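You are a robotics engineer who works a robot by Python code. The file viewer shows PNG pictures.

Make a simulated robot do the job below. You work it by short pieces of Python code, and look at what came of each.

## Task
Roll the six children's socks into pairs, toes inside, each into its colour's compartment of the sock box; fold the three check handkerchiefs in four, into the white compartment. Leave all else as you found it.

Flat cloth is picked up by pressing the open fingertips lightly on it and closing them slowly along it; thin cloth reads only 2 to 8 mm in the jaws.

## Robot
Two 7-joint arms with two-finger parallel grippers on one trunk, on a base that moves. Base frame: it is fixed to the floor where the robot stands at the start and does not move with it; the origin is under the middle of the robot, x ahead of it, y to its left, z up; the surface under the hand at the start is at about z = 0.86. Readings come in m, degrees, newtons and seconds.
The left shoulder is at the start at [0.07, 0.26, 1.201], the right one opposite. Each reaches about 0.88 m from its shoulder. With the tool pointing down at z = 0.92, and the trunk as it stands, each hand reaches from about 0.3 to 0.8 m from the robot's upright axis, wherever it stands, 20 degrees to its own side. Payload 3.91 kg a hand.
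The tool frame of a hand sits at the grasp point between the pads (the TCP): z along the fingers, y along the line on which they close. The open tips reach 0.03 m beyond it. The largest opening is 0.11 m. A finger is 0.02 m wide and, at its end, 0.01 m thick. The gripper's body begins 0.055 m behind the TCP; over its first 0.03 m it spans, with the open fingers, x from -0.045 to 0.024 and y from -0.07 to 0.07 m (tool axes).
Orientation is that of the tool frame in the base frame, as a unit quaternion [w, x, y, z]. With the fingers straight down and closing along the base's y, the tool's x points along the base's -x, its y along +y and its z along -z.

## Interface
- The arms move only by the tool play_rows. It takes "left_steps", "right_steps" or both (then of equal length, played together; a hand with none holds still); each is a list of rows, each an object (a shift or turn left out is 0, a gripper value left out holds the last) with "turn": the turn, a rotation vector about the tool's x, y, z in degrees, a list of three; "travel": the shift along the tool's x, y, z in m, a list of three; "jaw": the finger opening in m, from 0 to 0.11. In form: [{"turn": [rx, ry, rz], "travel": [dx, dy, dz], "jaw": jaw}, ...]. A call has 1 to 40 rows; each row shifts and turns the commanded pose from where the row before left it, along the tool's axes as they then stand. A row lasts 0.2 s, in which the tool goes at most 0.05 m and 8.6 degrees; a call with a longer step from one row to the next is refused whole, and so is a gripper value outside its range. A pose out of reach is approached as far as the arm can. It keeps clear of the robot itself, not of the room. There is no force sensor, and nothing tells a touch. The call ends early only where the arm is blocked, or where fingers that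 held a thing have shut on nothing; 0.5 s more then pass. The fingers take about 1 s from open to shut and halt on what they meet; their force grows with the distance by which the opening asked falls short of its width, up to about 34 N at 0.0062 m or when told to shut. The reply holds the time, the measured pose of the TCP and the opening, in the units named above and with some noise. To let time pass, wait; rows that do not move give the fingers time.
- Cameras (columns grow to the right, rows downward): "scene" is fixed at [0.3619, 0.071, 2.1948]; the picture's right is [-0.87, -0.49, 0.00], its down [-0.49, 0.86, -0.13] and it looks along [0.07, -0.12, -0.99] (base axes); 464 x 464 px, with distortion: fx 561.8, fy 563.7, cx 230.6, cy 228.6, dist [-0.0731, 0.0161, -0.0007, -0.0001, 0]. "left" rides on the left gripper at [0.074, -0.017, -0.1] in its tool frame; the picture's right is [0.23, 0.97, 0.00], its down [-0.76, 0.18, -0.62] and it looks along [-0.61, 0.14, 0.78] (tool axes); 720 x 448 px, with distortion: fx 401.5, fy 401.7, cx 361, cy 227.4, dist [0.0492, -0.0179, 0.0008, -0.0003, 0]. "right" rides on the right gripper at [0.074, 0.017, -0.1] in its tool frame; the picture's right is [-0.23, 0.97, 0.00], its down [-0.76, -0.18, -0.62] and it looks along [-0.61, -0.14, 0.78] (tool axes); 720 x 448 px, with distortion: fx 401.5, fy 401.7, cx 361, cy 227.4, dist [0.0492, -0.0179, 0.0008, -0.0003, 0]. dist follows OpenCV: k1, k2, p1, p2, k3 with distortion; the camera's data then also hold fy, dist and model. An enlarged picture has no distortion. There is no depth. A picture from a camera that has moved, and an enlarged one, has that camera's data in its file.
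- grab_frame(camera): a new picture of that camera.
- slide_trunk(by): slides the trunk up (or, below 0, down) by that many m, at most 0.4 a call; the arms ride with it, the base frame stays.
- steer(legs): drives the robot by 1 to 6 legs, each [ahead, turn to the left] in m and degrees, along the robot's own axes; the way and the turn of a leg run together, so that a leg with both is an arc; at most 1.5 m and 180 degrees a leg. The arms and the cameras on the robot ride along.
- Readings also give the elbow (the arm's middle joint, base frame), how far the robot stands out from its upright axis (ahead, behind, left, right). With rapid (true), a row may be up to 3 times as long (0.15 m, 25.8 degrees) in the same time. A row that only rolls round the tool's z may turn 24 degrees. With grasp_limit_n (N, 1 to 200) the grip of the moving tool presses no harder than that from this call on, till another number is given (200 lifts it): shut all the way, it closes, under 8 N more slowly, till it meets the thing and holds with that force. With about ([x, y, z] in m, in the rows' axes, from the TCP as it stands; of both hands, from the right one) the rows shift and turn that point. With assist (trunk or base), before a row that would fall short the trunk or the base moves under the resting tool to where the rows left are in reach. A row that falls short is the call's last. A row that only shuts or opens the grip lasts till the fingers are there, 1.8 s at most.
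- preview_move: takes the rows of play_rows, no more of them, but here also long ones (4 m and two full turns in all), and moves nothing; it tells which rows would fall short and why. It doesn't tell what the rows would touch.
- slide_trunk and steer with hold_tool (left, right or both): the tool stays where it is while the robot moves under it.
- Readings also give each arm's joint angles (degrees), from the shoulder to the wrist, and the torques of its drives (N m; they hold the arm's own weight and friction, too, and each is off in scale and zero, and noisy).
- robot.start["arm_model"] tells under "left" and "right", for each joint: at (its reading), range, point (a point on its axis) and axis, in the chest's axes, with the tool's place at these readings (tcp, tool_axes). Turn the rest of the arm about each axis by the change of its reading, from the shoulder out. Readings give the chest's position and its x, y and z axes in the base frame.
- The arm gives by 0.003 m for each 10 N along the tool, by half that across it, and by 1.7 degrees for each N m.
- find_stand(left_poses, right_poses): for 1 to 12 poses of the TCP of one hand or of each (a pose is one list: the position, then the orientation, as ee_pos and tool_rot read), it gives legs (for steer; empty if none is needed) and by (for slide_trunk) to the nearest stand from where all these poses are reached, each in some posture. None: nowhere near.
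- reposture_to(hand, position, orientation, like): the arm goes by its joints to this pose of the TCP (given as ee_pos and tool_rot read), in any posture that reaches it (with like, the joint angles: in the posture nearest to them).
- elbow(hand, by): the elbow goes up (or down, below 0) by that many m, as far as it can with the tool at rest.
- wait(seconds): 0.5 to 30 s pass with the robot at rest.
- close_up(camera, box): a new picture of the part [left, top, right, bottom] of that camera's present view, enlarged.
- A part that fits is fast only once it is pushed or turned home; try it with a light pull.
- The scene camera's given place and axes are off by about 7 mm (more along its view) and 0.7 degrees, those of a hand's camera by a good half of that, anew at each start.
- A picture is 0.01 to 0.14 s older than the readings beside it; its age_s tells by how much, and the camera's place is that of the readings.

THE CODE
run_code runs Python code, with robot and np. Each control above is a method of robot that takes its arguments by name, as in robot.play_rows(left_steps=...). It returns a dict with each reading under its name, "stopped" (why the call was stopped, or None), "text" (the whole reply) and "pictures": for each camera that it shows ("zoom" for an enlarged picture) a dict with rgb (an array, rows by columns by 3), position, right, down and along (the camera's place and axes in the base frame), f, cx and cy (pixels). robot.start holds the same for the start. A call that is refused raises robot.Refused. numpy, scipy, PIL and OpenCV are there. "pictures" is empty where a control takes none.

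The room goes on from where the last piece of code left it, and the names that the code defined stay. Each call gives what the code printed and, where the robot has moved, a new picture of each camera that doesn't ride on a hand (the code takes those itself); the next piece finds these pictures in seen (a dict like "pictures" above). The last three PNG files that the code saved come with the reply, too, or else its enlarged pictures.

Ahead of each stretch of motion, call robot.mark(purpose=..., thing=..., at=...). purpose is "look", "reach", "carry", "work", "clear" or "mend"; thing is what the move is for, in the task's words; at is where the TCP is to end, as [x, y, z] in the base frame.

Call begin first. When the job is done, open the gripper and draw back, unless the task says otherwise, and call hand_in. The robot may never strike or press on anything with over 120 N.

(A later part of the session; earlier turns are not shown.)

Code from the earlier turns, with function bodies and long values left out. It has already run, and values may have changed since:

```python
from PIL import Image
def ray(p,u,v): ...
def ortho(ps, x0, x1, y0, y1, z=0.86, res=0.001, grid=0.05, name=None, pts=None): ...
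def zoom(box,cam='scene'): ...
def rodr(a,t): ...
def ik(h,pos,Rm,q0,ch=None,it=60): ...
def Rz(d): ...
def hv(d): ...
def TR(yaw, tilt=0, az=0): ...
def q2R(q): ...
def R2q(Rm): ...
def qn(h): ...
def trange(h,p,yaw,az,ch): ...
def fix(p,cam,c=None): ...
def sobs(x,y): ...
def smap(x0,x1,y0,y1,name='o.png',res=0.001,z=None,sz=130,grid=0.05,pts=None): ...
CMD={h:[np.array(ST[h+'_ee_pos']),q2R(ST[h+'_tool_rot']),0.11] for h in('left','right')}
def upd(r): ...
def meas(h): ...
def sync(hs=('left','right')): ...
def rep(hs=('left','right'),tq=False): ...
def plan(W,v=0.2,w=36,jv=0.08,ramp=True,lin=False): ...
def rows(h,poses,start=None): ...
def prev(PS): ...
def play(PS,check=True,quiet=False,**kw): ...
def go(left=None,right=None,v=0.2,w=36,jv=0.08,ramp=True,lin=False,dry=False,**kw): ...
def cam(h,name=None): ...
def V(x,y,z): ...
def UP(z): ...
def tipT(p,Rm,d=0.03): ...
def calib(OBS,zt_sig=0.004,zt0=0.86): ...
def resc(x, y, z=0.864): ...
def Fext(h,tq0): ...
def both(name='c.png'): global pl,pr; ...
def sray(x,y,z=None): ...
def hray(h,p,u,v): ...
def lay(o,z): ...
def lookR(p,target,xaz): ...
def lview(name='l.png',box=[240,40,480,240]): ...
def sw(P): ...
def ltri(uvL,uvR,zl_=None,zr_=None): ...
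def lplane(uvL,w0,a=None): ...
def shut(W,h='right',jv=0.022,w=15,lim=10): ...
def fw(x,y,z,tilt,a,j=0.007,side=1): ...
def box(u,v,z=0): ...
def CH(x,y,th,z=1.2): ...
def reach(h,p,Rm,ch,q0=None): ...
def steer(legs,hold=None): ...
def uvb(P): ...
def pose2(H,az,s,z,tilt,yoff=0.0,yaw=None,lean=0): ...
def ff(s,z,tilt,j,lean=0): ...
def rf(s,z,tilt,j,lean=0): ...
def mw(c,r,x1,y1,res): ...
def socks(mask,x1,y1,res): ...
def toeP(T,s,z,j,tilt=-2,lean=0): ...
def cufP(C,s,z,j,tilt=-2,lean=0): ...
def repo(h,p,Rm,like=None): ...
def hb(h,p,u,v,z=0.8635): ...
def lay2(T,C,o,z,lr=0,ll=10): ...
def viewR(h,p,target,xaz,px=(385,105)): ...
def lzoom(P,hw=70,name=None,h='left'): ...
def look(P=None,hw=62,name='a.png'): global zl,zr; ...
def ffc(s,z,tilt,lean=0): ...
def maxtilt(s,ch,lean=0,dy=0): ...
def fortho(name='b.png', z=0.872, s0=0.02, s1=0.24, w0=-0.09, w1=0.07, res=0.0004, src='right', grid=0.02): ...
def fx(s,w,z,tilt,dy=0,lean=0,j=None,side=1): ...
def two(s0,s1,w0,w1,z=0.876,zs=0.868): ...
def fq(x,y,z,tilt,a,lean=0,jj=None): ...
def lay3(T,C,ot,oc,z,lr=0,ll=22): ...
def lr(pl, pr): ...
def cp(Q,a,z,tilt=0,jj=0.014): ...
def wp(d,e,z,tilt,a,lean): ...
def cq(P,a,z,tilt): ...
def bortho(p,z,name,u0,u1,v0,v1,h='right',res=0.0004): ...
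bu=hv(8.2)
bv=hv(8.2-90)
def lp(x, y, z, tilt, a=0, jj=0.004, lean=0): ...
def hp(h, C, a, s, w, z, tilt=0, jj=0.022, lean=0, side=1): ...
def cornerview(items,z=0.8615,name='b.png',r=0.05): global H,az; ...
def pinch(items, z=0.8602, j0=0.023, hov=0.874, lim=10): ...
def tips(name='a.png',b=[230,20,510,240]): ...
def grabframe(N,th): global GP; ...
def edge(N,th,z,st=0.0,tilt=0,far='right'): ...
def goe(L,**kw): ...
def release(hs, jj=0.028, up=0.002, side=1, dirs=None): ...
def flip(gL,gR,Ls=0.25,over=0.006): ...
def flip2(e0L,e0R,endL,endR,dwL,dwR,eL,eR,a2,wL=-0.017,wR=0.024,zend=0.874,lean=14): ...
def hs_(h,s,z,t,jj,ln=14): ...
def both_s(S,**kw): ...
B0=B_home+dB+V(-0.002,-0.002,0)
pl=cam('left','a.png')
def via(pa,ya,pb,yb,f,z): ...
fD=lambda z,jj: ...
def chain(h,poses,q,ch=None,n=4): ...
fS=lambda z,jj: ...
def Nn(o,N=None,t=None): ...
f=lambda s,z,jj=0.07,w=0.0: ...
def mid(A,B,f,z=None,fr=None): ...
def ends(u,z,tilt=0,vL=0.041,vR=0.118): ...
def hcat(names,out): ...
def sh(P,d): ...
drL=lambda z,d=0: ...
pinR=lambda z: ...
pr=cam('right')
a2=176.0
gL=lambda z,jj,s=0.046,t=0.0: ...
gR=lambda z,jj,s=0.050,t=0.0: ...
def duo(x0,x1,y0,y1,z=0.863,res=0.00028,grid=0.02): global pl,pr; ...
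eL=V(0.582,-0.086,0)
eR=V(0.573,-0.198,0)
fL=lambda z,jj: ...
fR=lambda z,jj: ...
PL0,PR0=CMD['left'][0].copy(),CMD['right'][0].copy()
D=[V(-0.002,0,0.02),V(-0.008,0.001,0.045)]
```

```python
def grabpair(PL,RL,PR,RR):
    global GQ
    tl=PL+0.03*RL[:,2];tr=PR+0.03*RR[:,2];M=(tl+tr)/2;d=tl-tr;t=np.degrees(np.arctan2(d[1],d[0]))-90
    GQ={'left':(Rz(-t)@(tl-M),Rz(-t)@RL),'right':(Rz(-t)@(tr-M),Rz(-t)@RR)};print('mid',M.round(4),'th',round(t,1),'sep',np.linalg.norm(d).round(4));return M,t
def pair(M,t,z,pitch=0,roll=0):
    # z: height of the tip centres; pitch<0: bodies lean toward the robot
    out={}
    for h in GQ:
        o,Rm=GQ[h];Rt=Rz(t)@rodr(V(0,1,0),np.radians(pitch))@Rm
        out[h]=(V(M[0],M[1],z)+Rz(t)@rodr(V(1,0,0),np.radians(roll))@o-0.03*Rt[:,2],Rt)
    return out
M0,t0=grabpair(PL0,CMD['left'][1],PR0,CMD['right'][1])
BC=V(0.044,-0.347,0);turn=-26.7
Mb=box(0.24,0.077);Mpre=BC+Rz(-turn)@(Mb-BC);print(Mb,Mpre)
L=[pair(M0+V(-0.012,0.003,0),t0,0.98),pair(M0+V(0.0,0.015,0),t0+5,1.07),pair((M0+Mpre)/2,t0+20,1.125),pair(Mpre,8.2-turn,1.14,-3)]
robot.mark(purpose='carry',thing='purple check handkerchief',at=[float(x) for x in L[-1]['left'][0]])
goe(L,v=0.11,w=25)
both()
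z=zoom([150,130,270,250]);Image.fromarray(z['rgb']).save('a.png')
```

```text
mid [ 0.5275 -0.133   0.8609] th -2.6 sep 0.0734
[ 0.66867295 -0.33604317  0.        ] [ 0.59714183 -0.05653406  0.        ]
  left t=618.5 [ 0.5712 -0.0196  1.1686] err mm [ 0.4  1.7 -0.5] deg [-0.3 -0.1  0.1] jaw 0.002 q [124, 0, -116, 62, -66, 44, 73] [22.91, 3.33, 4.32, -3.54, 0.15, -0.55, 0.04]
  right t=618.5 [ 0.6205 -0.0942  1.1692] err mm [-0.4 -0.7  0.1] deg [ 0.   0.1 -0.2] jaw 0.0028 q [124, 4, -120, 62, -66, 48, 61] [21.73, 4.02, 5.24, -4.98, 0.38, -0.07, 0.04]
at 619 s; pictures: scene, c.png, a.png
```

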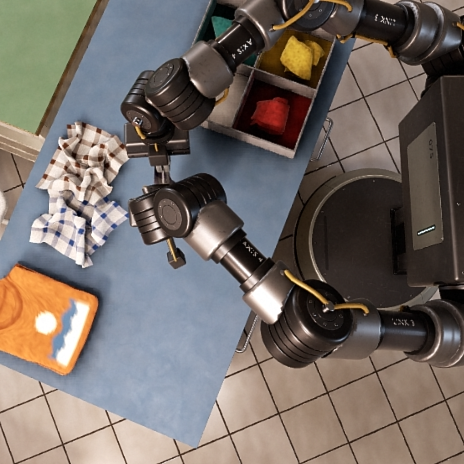

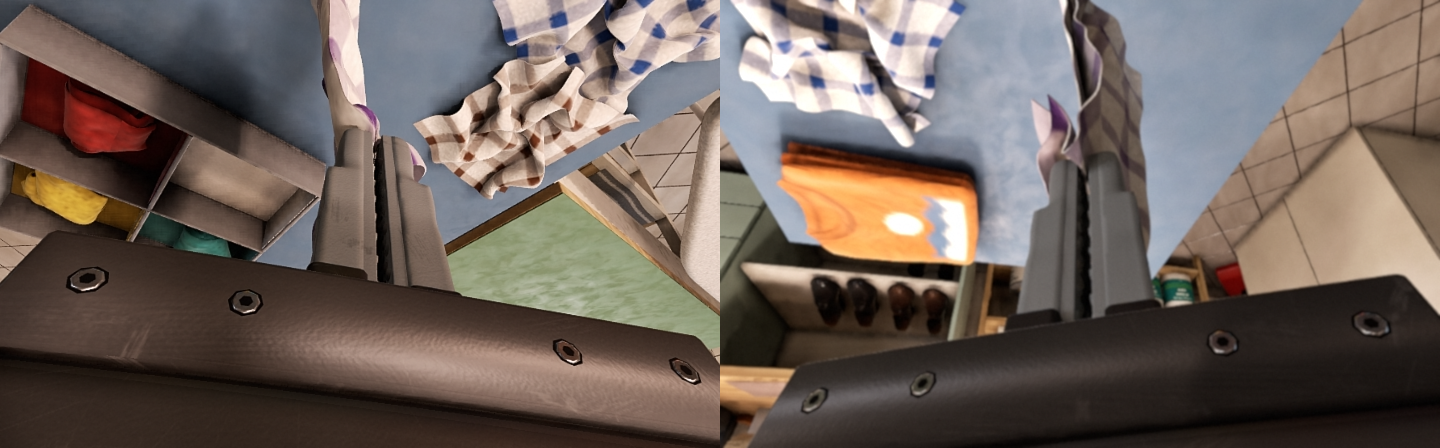

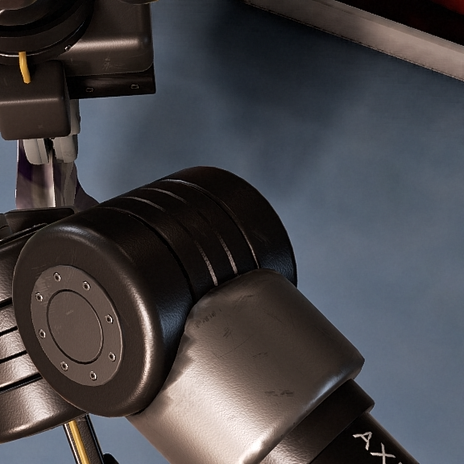

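```python
robot.mark(purpose='carry',thing='purple check handkerchief',at=[float(Mb[0]),float(Mb[1]),1.17])
steer([[0,turn]])
both()
z=zoom([160,40,280,160]);Image.fromarray(z['rgb']).save('a.png')
bortho(pl,0.917,'b.png',0.1,0.36,-0.04,0.22,h='left');bortho(pr,0.917,'o.png',0.1,0.36,-0.04,0.22,h='right');hcat(['b.png','o.png'],'b.png')
```

```text
steer None [0.0405, -0.3476, 3.6] [0.0445, -0.3478, 1.2013]
  left t=621.3 [ 0.6615 -0.285   1.1681] err mm [  90.7 -263.7   -1. ] deg [ -0.3   0.  -26. ] jaw 0.002 q [124, 0, -116, 62, -66, 44, 73] 
  right t=621.3 [ 0.6724 -0.3738  1.169 ] err mm [ 5.150e+01 -2.803e+02 -1.000e-01] deg [  0.1   0.2 -26.3] jaw 0.0028 q [124, 4, -119, 62, -66, 48, 61]
at 622 s; pictures: scene, c.png, a.png, b.png
```

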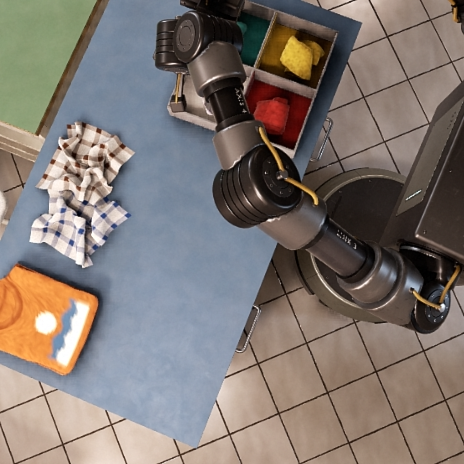

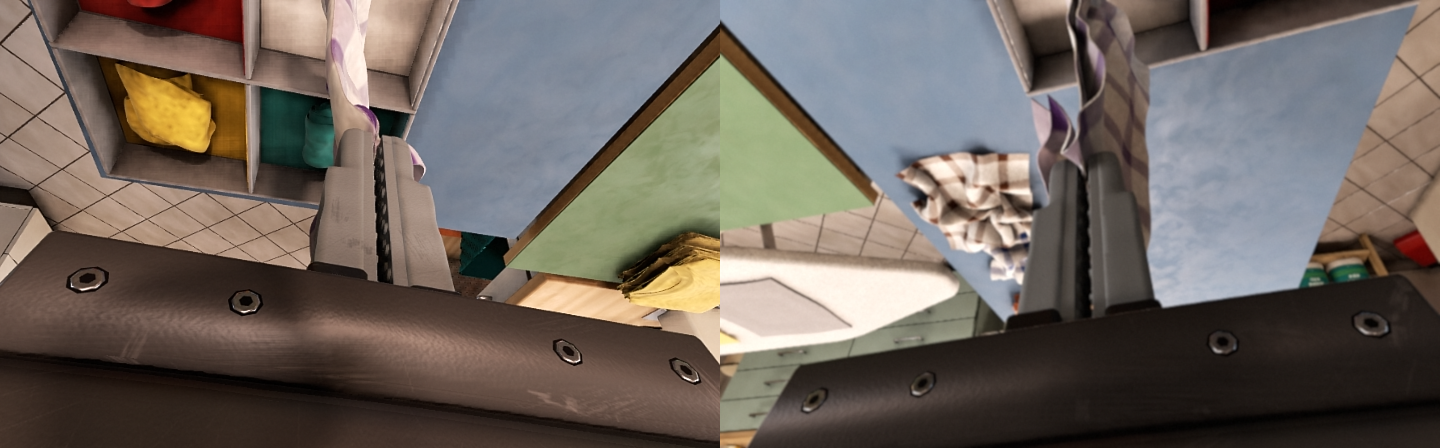

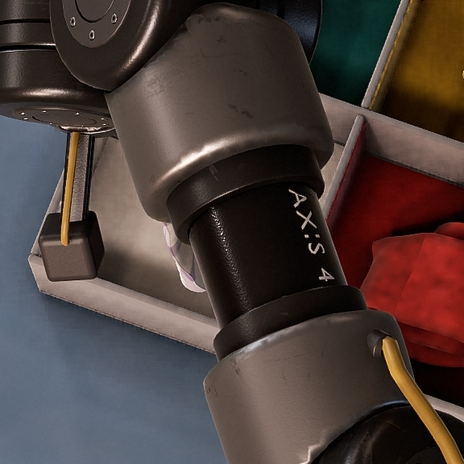

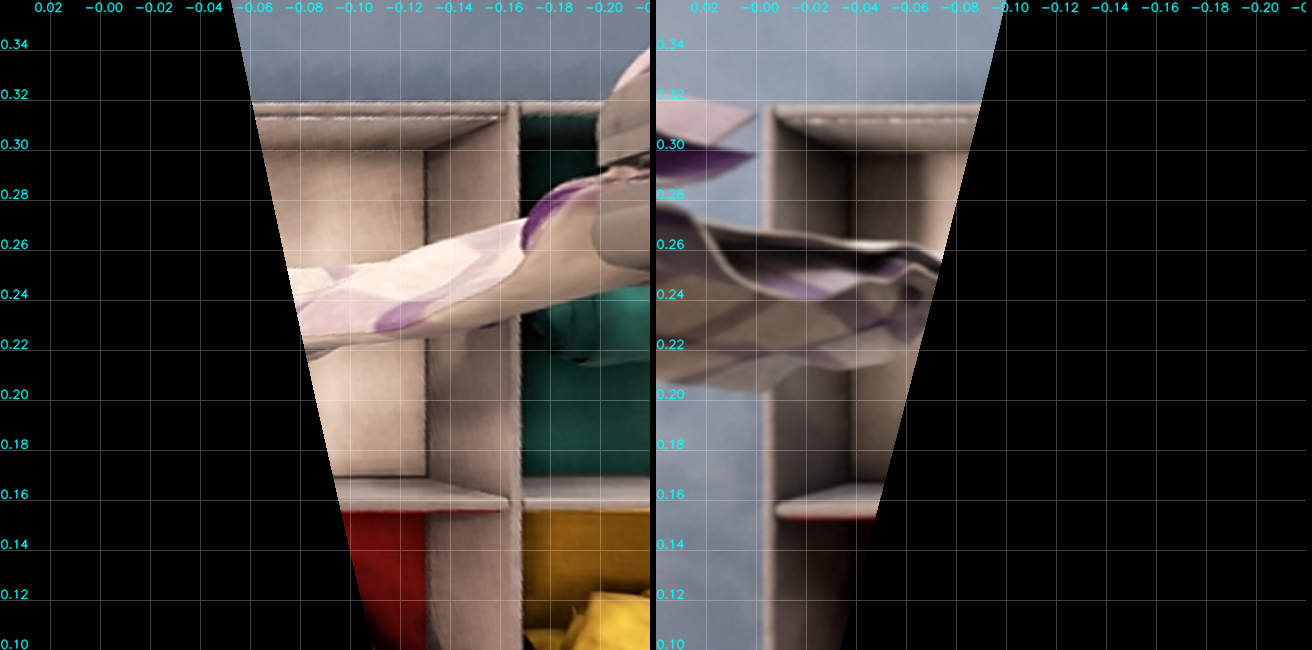

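```python
zs=fix(z,'scene');o,d=zs['position'],ray(zs,190,288)
def uv(P): return np.array([(P-B0)@bu,(P-B0)@bv,P[2]]).round(4)
for zz in(0.93,0.95): print(uv(o+d*(zz-o[2])/d[2]))
for h in CMD: print(h,uv(CMD[h][0]+0.03*CMD[h][1][:,2]))
L=[pair(box(0.262,0.078),8.2,1.118,-4),pair(box(0.285,0.078),8.2,1.085,-6)]
robot.mark(purpose='work',thing='purple check handkerchief',at=[float(x) for x in L[-1]['left'][0]])
goe(L,v=0.07,w=25)
both()
z=zoom([165,60,255,150]);Image.fromarray(z['rgb']).save('a.png')
```

```text
[0.2184 0.017  0.93  ]
[0.2149 0.0108 0.95  ]
left [0.2417 0.0328 1.1391]
right [0.2398 0.1076 1.14  ]
  left t=624.1 [ 0.7047 -0.2873  1.1143] err mm [0.6 0.2 0.3] deg [0.1 0.1 0.1] jaw 0.002 q [117, -4, -121, 54, -61, 41, 69] [24.49, 2.2, 4.08, -3.67, 0.38, -0.5, -0.03]
  right t=624.1 [ 0.7163 -0.3742  1.1142] err mm [-0.2  0.4  0.3] deg [-0.1  0.   0.2] jaw 0.0028 q [118, 2, -122, 56, -61, 44, 58] [22.98, 3.93, 4.37, -5.89, 0.44, 0.13, 0.17]
at 625 s; pictures: scene, c.png, a.png
```

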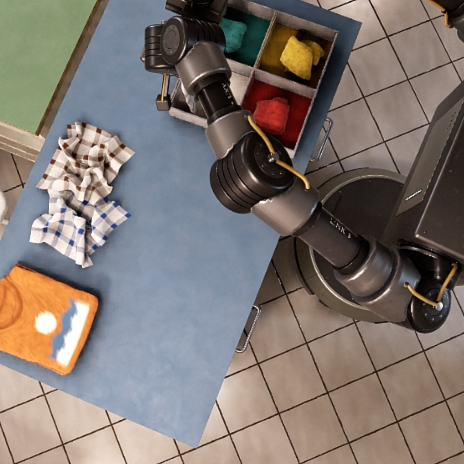

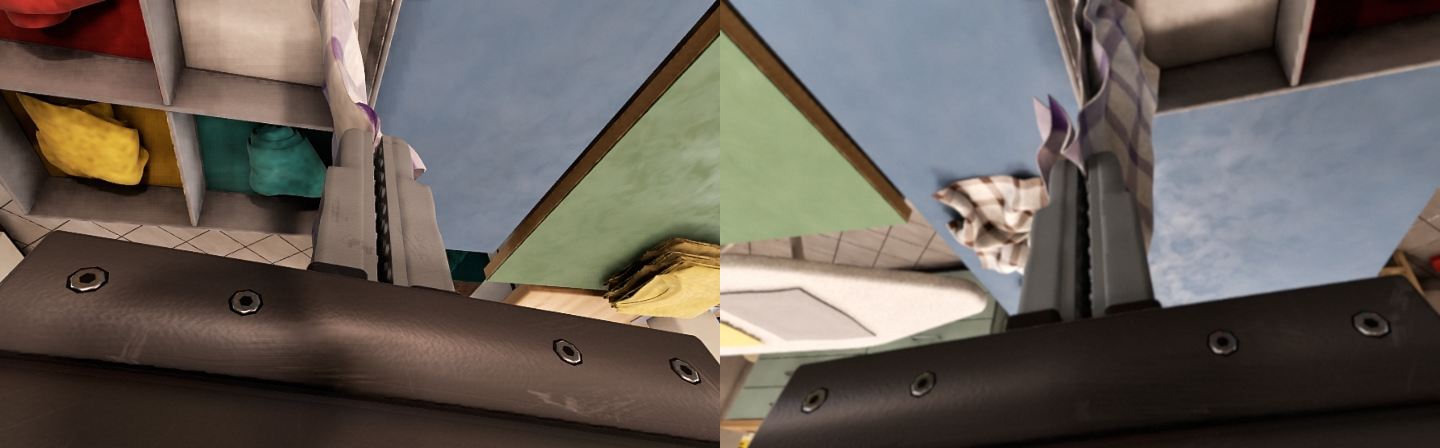

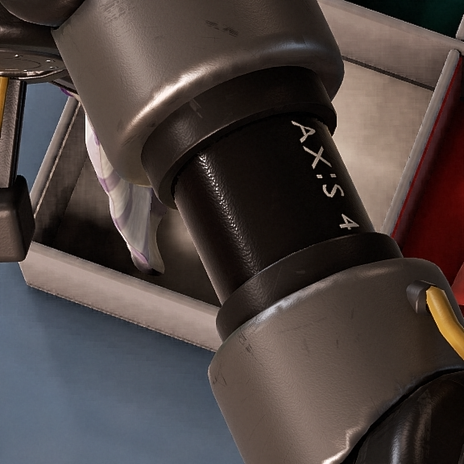

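```python
zs=fix(z,'scene');o,d=zs['position'],ray(zs,152,274);print(uv(o+d*(0.887-o[2])/d[2]))
vM=0.080
L=[pair(box(0.31,vM),8.2,1.074,-9),pair(box(0.312,vM),8.2,1.058,-9),pair(box(0.28,vM),8.2,1.03,-7),pair(box(0.235,vM),8.2,0.988,-4)]
robot.mark(purpose='work',thing='purple check handkerchief',at=[float(x) for x in L[-1]['left'][0]])
goe(L,v=0.06,w=25)
both()
z=zoom([165,60,255,150]);Image.fromarray(z['rgb']).save('a.png')
def bduo(z,u0=0.13,u1=0.34,v0=-0.02,v1=0.19,res=0.0004):
    global pl,pr
    pl=cam('left');pr=cam('right');bortho(pl,z,'b.png',u0,u1,v0,v1,h='left',res=res);bortho(pr,z,'o.png',u0,u1,v0,v1,h='right',res=res);hcat(['b.png','o.png'],'b.png')
bduo(0.866)
```

```text
[0.2604 0.0206 0.887 ]
  left t=627.9 [ 0.6557 -0.296   1.0165] err mm [-0.2  0.5 -0.5] deg [-0.  -0.4  0.3] jaw 0.002 q [110, 4, -114, 75, -57, 23, 80] [23.63, 1.57, 6.1, -2.31, 0.26, -0.53, -0.01]
  right t=627.9 [ 0.6682 -0.3835  1.0168] err mm [-0.1  0.  -0.2] deg [0.1 0.  0.3] jaw 0.0028 q [110, 11, -116, 77, -57, 27, 68] [23.22, 1.65, 6.58, -5.1, 0.26, 0.04, 0.17]
at 628 s; pictures: scene, c.png, a.png, b.png
```

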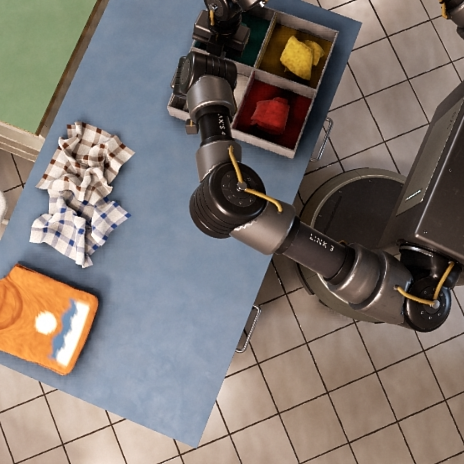

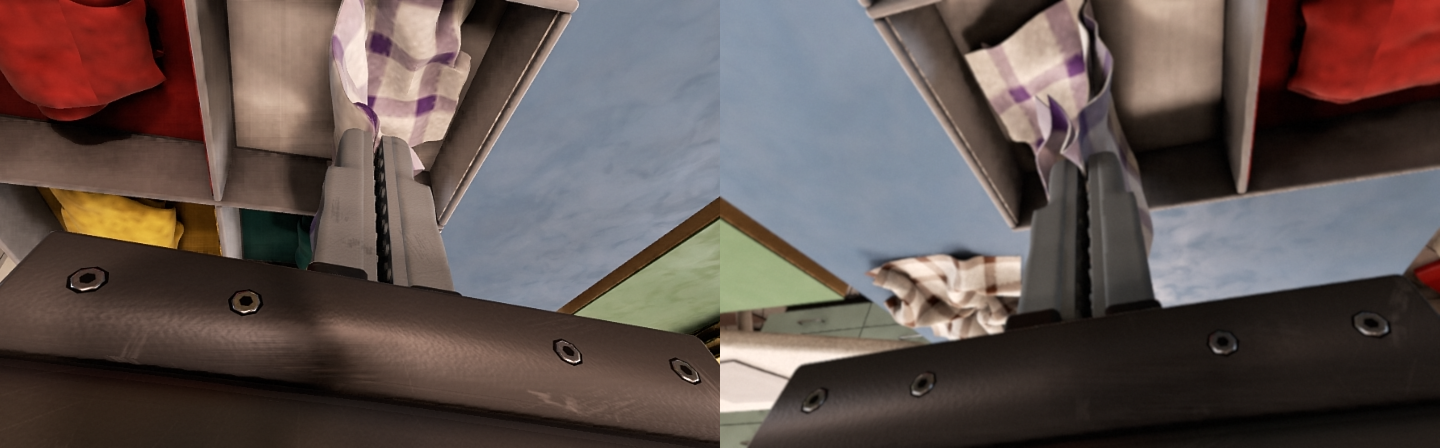

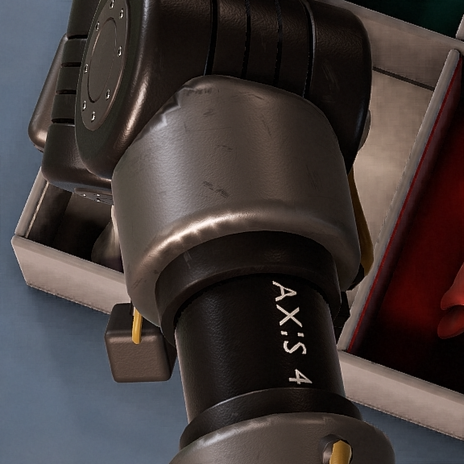

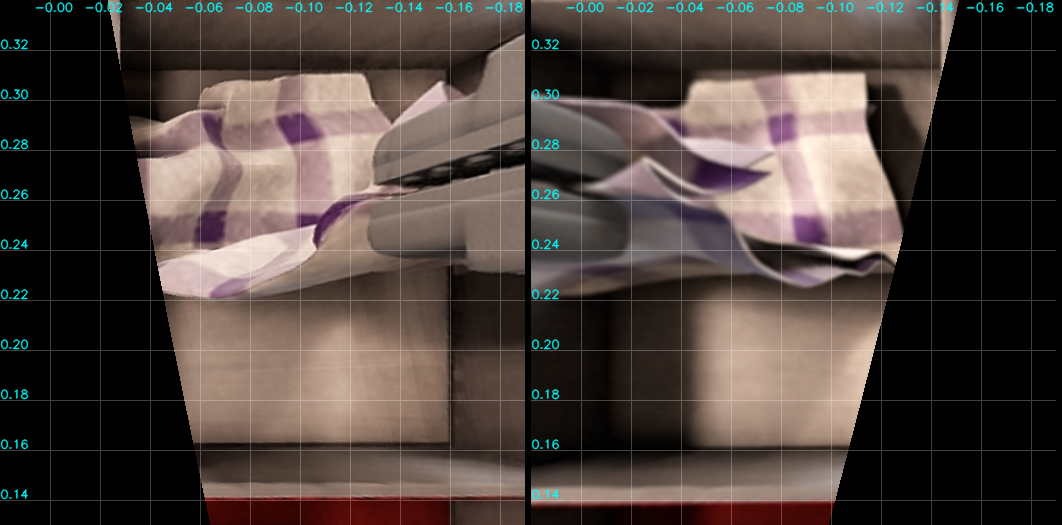

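```python
L=[pair(box(0.21,vM),8.2,0.962,-2),pair(box(0.194,vM),8.2,0.942,0)]
robot.mark(purpose='work',thing='purple check handkerchief',at=[float(x) for x in L[-1]['left'][0]])
goe(L,v=0.06,w=25)
both()
z=zoom([165,60,255,150]);Image.fromarray(z['rgb']).save('a.png')
bduo(0.868)
```

```text
left t=629.8 [ 0.6174 -0.3017  0.9707] err mm [ 0.1  0.4 -0.4] deg [ 0.1 -0.2  0.1] jaw 0.002 q [105, 6, -112, 82, -57, 19, 84] [23.52, 0.12, 6.35, -1.65, 0.27, -0.39, -0.03]
  right t=629.8 [ 0.6299 -0.3889  0.9709] err mm [ 0.2  0.2 -0.2] deg [-0.1 -0.1  0. ] jaw 0.0028 q [106, 14, -115, 84, -57, 22, 72] [22.87, 1.63, 6.74, -3.08, 0.29, 0.14, 0.24]
at 630 s; pictures: scene, c.png, a.png, b.png
```

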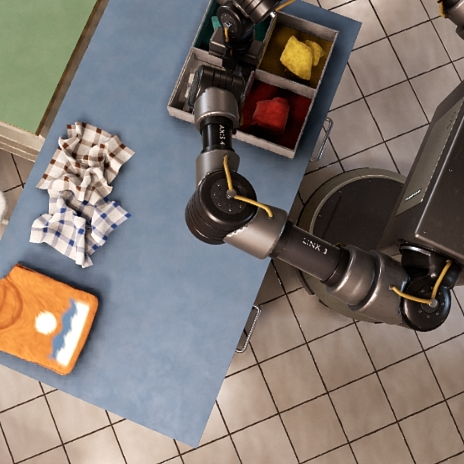

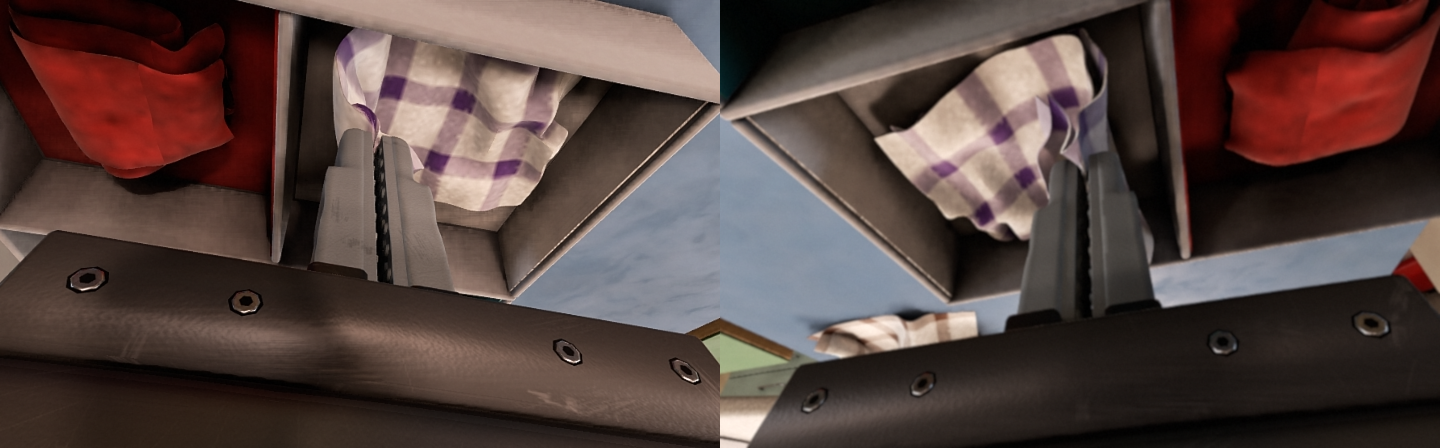

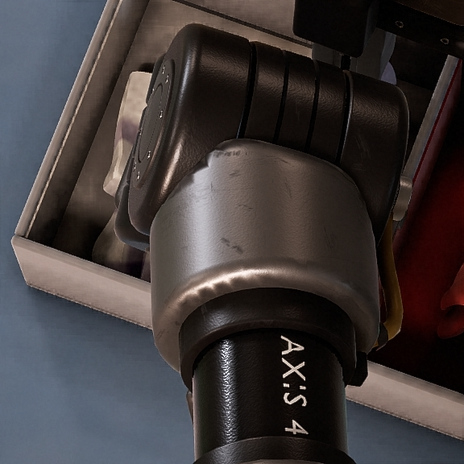

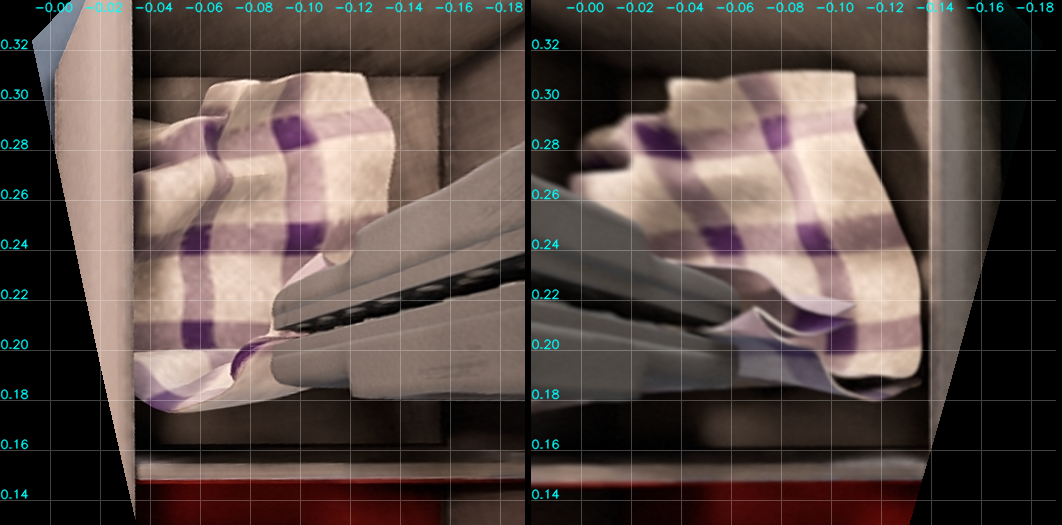

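```python
vM=0.077
L=[pair(box(0.226,vM),8.2,0.929,0),pair(box(0.251,vM),8.2,0.905,0),pair(box(0.261,vM),8.2,0.884,0)]
robot.mark(purpose='work',thing='purple check handkerchief',at=[float(x) for x in L[-1]['left'][0]])
goe(L,v=0.06,w=25)
both()
bduo(0.875)
```

```text
left t=632.1 [ 0.6832 -0.2889  0.9128] err mm [-0.   0.6 -0.3] deg [ 0.1 -0.2  0.1] jaw 0.002 q [98, -1, -120, 58, -54, 27, 71] [25.37, 0.73, 4.86, -1.99, 0.15, -0.4, -0.02]
  right t=632.1 [ 0.6954 -0.3762  0.9132] err mm [-0.2  0.4  0.1] deg [-0.1 -0.1  0. ] jaw 0.0028 q [98, 4, -122, 59, -54, 30, 60] [24.18, 2.03, 5.58, -3.25, 0.24, 0.19, 0.18]
at 632 s; pictures: scene, c.png, b.png
```

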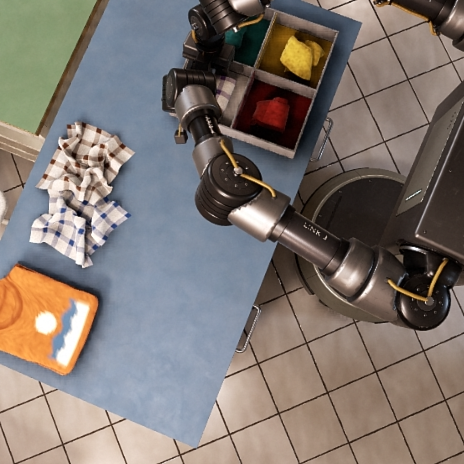

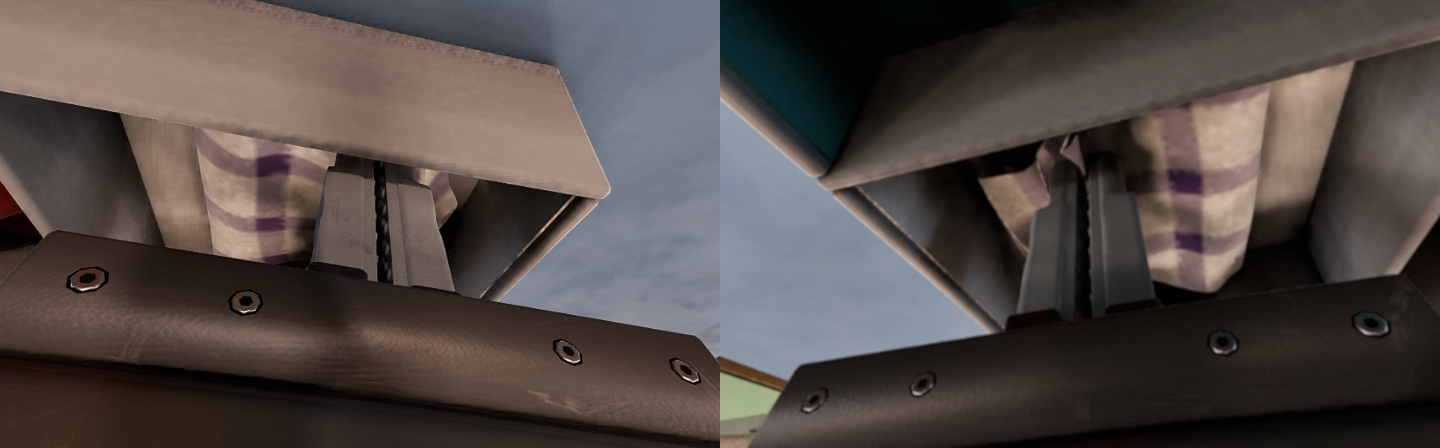

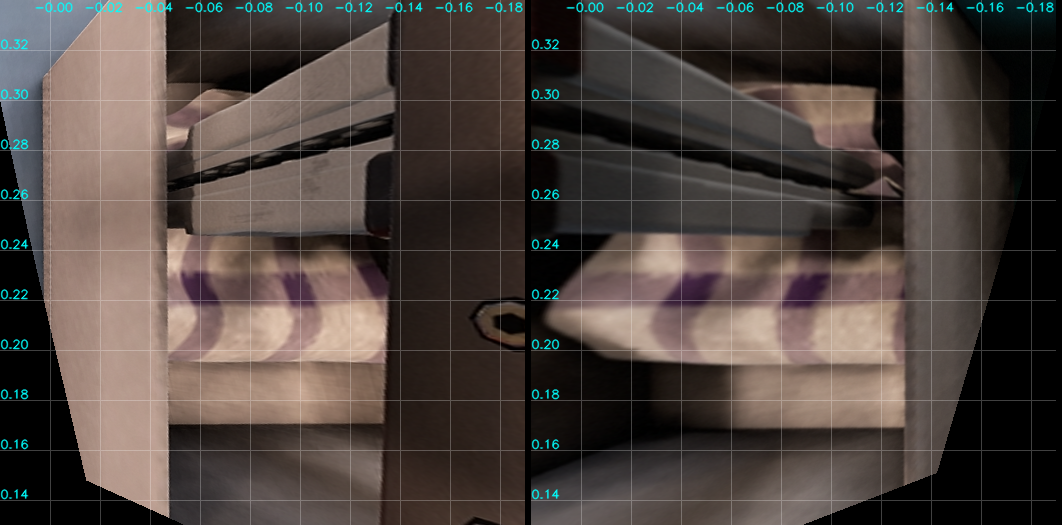

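```python
goe([pair(box(0.261,vM),8.2,0.874,0)],v=0.04,quiet=True)
robot.mark(purpose='clear',thing='purple check handkerchief',at=[float(x) for x in CMD['left'][0]+UP(0.07)])
release(['left','right'],jj=0.028,up=0.001,dirs={'left':-bu,'right':-bu})
tips('a.png',[200,60,520,300])
D=[UP(0.02)-0.001*bu,UP(0.06)-0.003*bu]
PL,PR=CMD['left'][0].copy(),CMD['right'][0].copy()
go(left=[(PL+d,None,None) for d in D],right=[(PR+d,None,None) for d in D],v=0.08)
both();bduo(0.875)
```

```text
left t=635.5 [ 0.6937 -0.2874  0.9641] err mm [ 0.5  1.  -0.1] deg [ 0.1 -0.2  0.1] jaw 0.0283 q [103, -2, -121, 56, -55, 33, 71] [25.08, 0.03, 4.85, -3.09, 0.48, -0.28, -0.06]
  right t=635.5 [ 0.7056 -0.3751  0.9642] err mm [0.1 0.4 0.1] deg [-0.1 -0.   0. ] jaw 0.0277 q [103, 3, -121, 56, -58, 35, 58] [25.57, 2.09, 6.06, -4.96, 0.44, 0.48, 0.18]
at 636 s; pictures: scene, a.png, c.png, b.png
```

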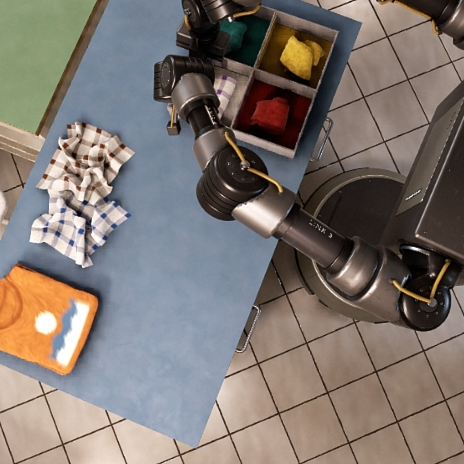

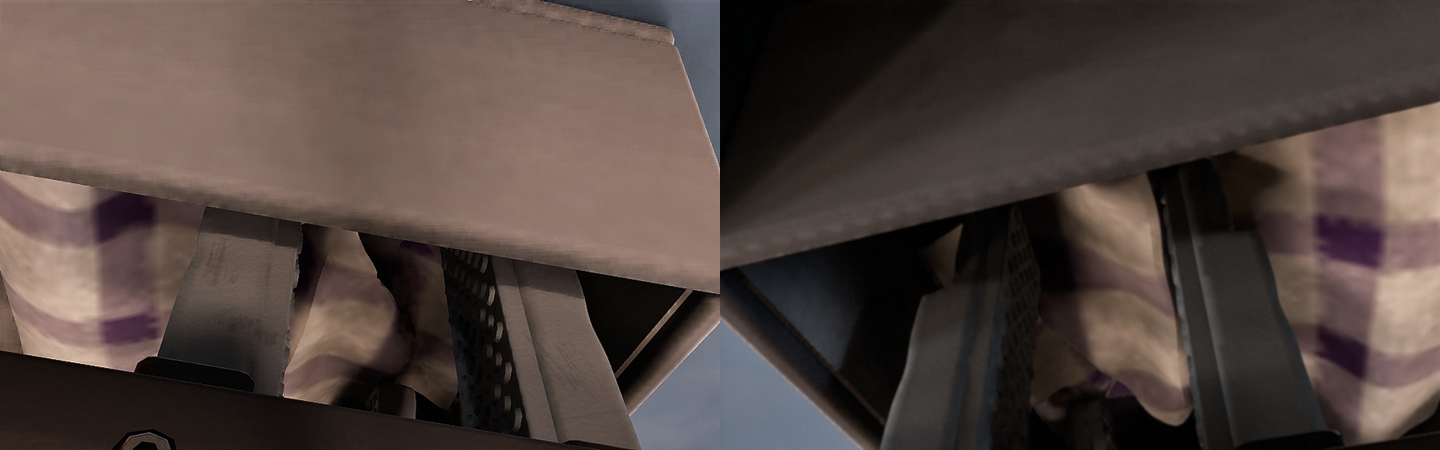

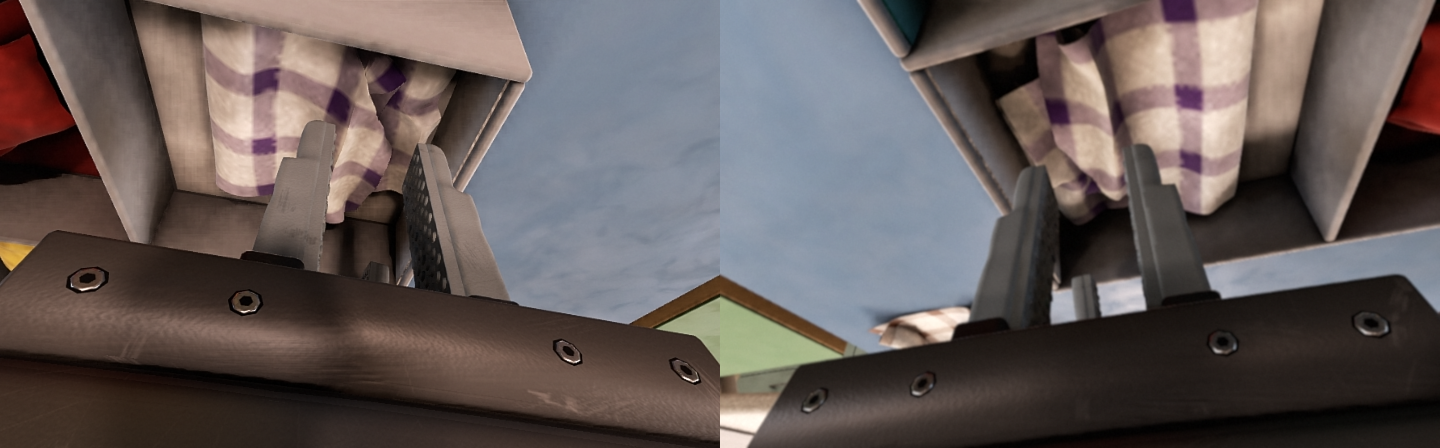

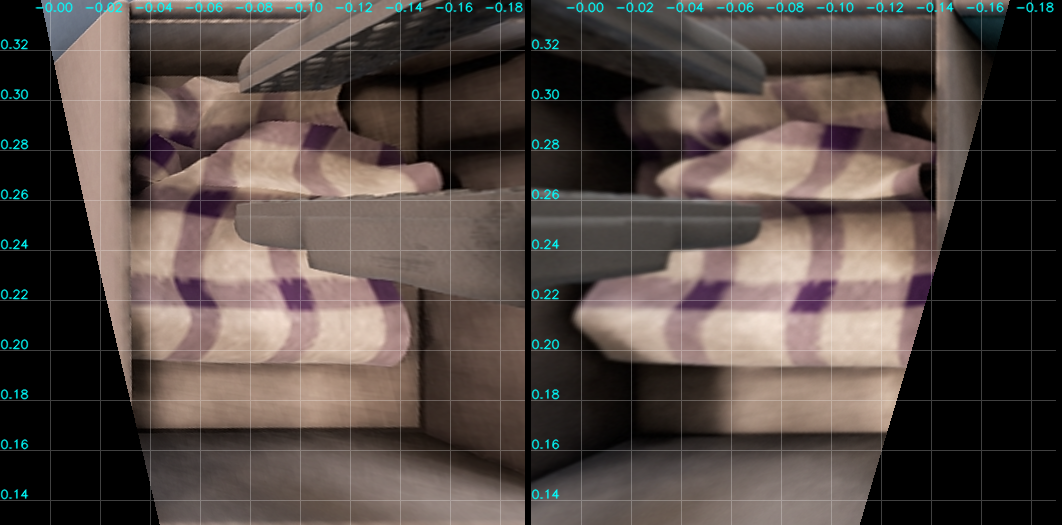

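```python
tips('a.png',[170,0,550,240])
z=zoom([165,55,255,145]);Image.fromarray(z['rgb']).save('b.png')
```

```text
at 636 s; pictures: a.png, b.png
```

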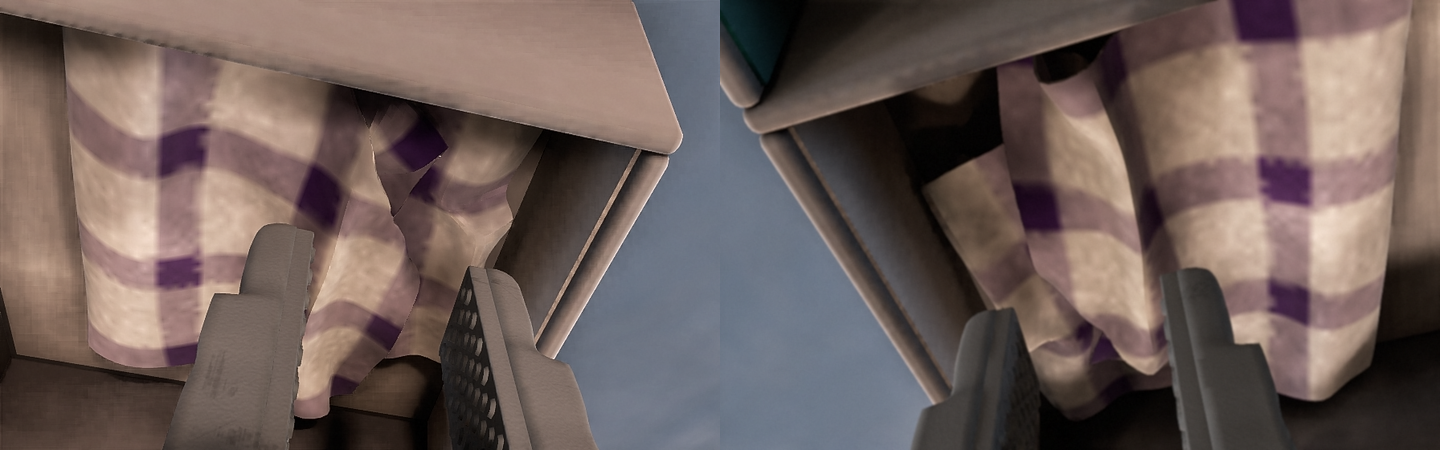

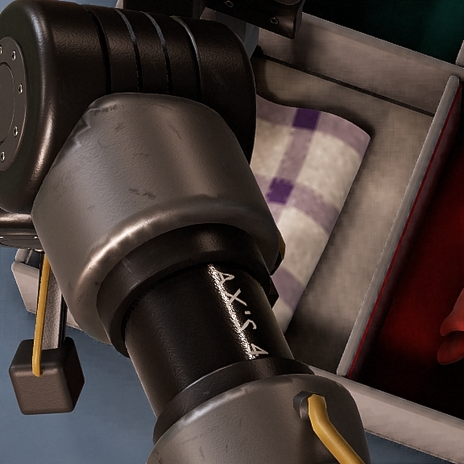

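```python
FL={'left':180,'right':0}
iL=lambda z,jj,t=1.0:hp('left',box(0.275,0.049),188.2,0,0,z+0.0024,t,jj,14,-1)
iR=lambda z,jj,t=0.8:hp('right',box(0.278,0.113),188.2,0,0,z+0.0024,t,jj,-14,-1)
robot.mark(purpose='work',thing='purple check handkerchief',at=[float(x) for x in iL(0.866,0.036)[0]])
go(left=[iL(0.905,0.036),iL(0.868,0.036)],right=[iR(0.905,0.036),iR(0.868,0.036)],v=0.05)
tips('a.png',[200,60,520,300])
```

```text
left t=637.8 [ 0.6802 -0.2981  0.8997] err mm [0.2 0.7 0.5] deg [ 0.  -0.   0.1] jaw 0.0364 q [96, -2, -120, 58, -52, 24, 73] [24.43, 0.16, 5.12, -1.57, 0.47, -0.41, -0.02]
  right t=637.8 [ 0.6944 -0.3757  0.9001] err mm [0.2 0.4 0.8] deg [ 0.1 -0.2  0.2] jaw 0.0356 q [97, 4, -122, 59, -52, 29, 59] [23.94, -0.18, 5.73, -3.13, 0.49, 0.37, 0.07]
at 638 s; pictures: scene, a.png
```

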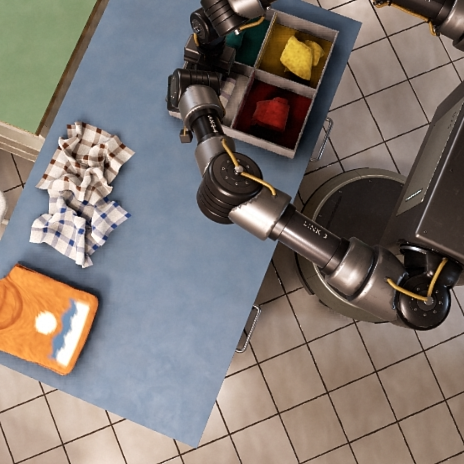

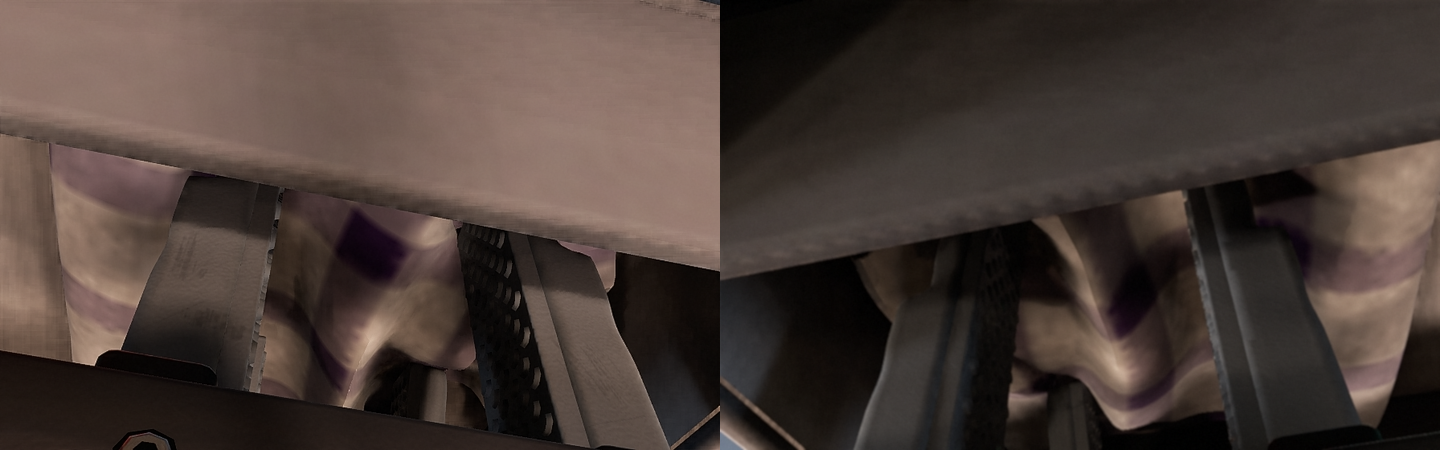

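```python
go(left=[iL(0.865,0.036)],right=[iR(0.865,0.036)],v=0.02)
go(left=[iL(0.865,0.058)],right=[iR(0.865,0.058)],jv=0.022,ramp=False,lin=True)
tips('a.png',[160,60,540,300])
```

```text
left t=638.6 [ 0.6802 -0.298   0.8991] err mm [0.2 0.8 2.9] deg [-0.1  0.   0.1] jaw 0.0361 q [96, -2, -120, 58, -52, 24, 73] [22.22, -0.84, 4.09, -1.78, 0.09, -0.42, -0.04]
  right t=638.6 [ 0.6944 -0.3759  0.8996] err mm [0.2 0.2 3.3] deg [ 0.2 -0.1  0.3] jaw 0.0353 q [97, 4, -122, 59, -52, 29, 59] [20.85, 0.65, 4.35, -2.33, 0.08, 0.36, 0.08]
  left t=639.9 [ 0.6705 -0.2994  0.8991] err mm [1.4 1.  3.1] deg [0.1 0.1 0.2] jaw 0.058 q [96, -1, -118, 62, -53, 22, 74] [21.04, -0.62, 4.13, -0.13, -0.09, -0.07, -0.02]
  right t=639.9 [ 0.6842 -0.3768  0.8997] err mm [0.8 0.8 3.6] deg [ 0.1 -0.   0. ] jaw 0.058 q [97, 6, -120, 63, -52, 26, 60] [19.39, 0.13, 4.67, -1.71, 0.02, 0.36, 0.05]
at 640 s; pictures: scene, a.png
```

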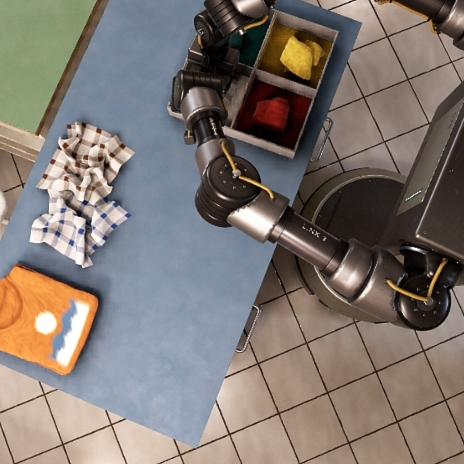

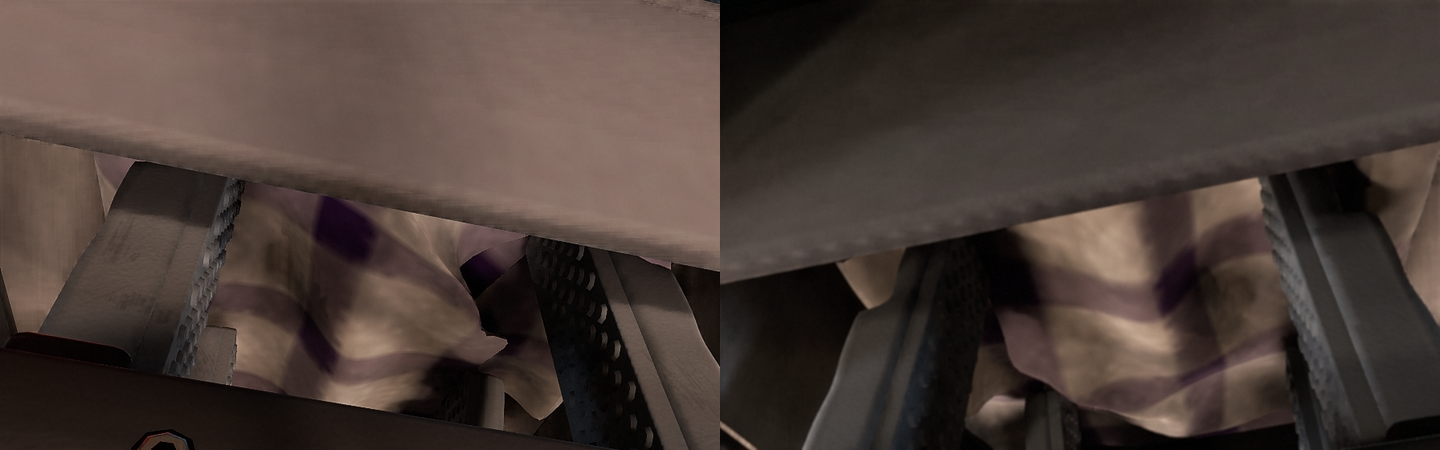

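```python
robot.mark(purpose='clear',thing='purple check handkerchief',at=[float(x) for x in iL(0.95,0.058)[0]])
go(left=[iL(0.885,0.058),iL(0.95,0.058)],right=[iR(0.885,0.058),iR(0.95,0.058)],v=0.08)
both();bduo(0.875);tips('a.png',[170,0,550,240])
```

```text
left t=641.9 [ 0.6691 -0.2994  0.9809] err mm [ 0.   1.  -0.1] deg [0.2 0.1 0.1] jaw 0.0582 q [105, 1, -116, 66, -57, 27, 77] [24.59, 0.95, 5.56, -2.33, 0.5, -0.4, -0.05]
  right t=641.9 [ 0.6836 -0.3773  0.9812] err mm [0.2 0.3 0.1] deg [-0.  -0.1  0. ] jaw 0.0582 q [106, 7, -119, 67, -56, 32, 62] [24.09, 2.36, 6.64, -3.28, 0.51, 0.32, 0.07]
at 642 s; pictures: scene, c.png, b.png, a.png
```

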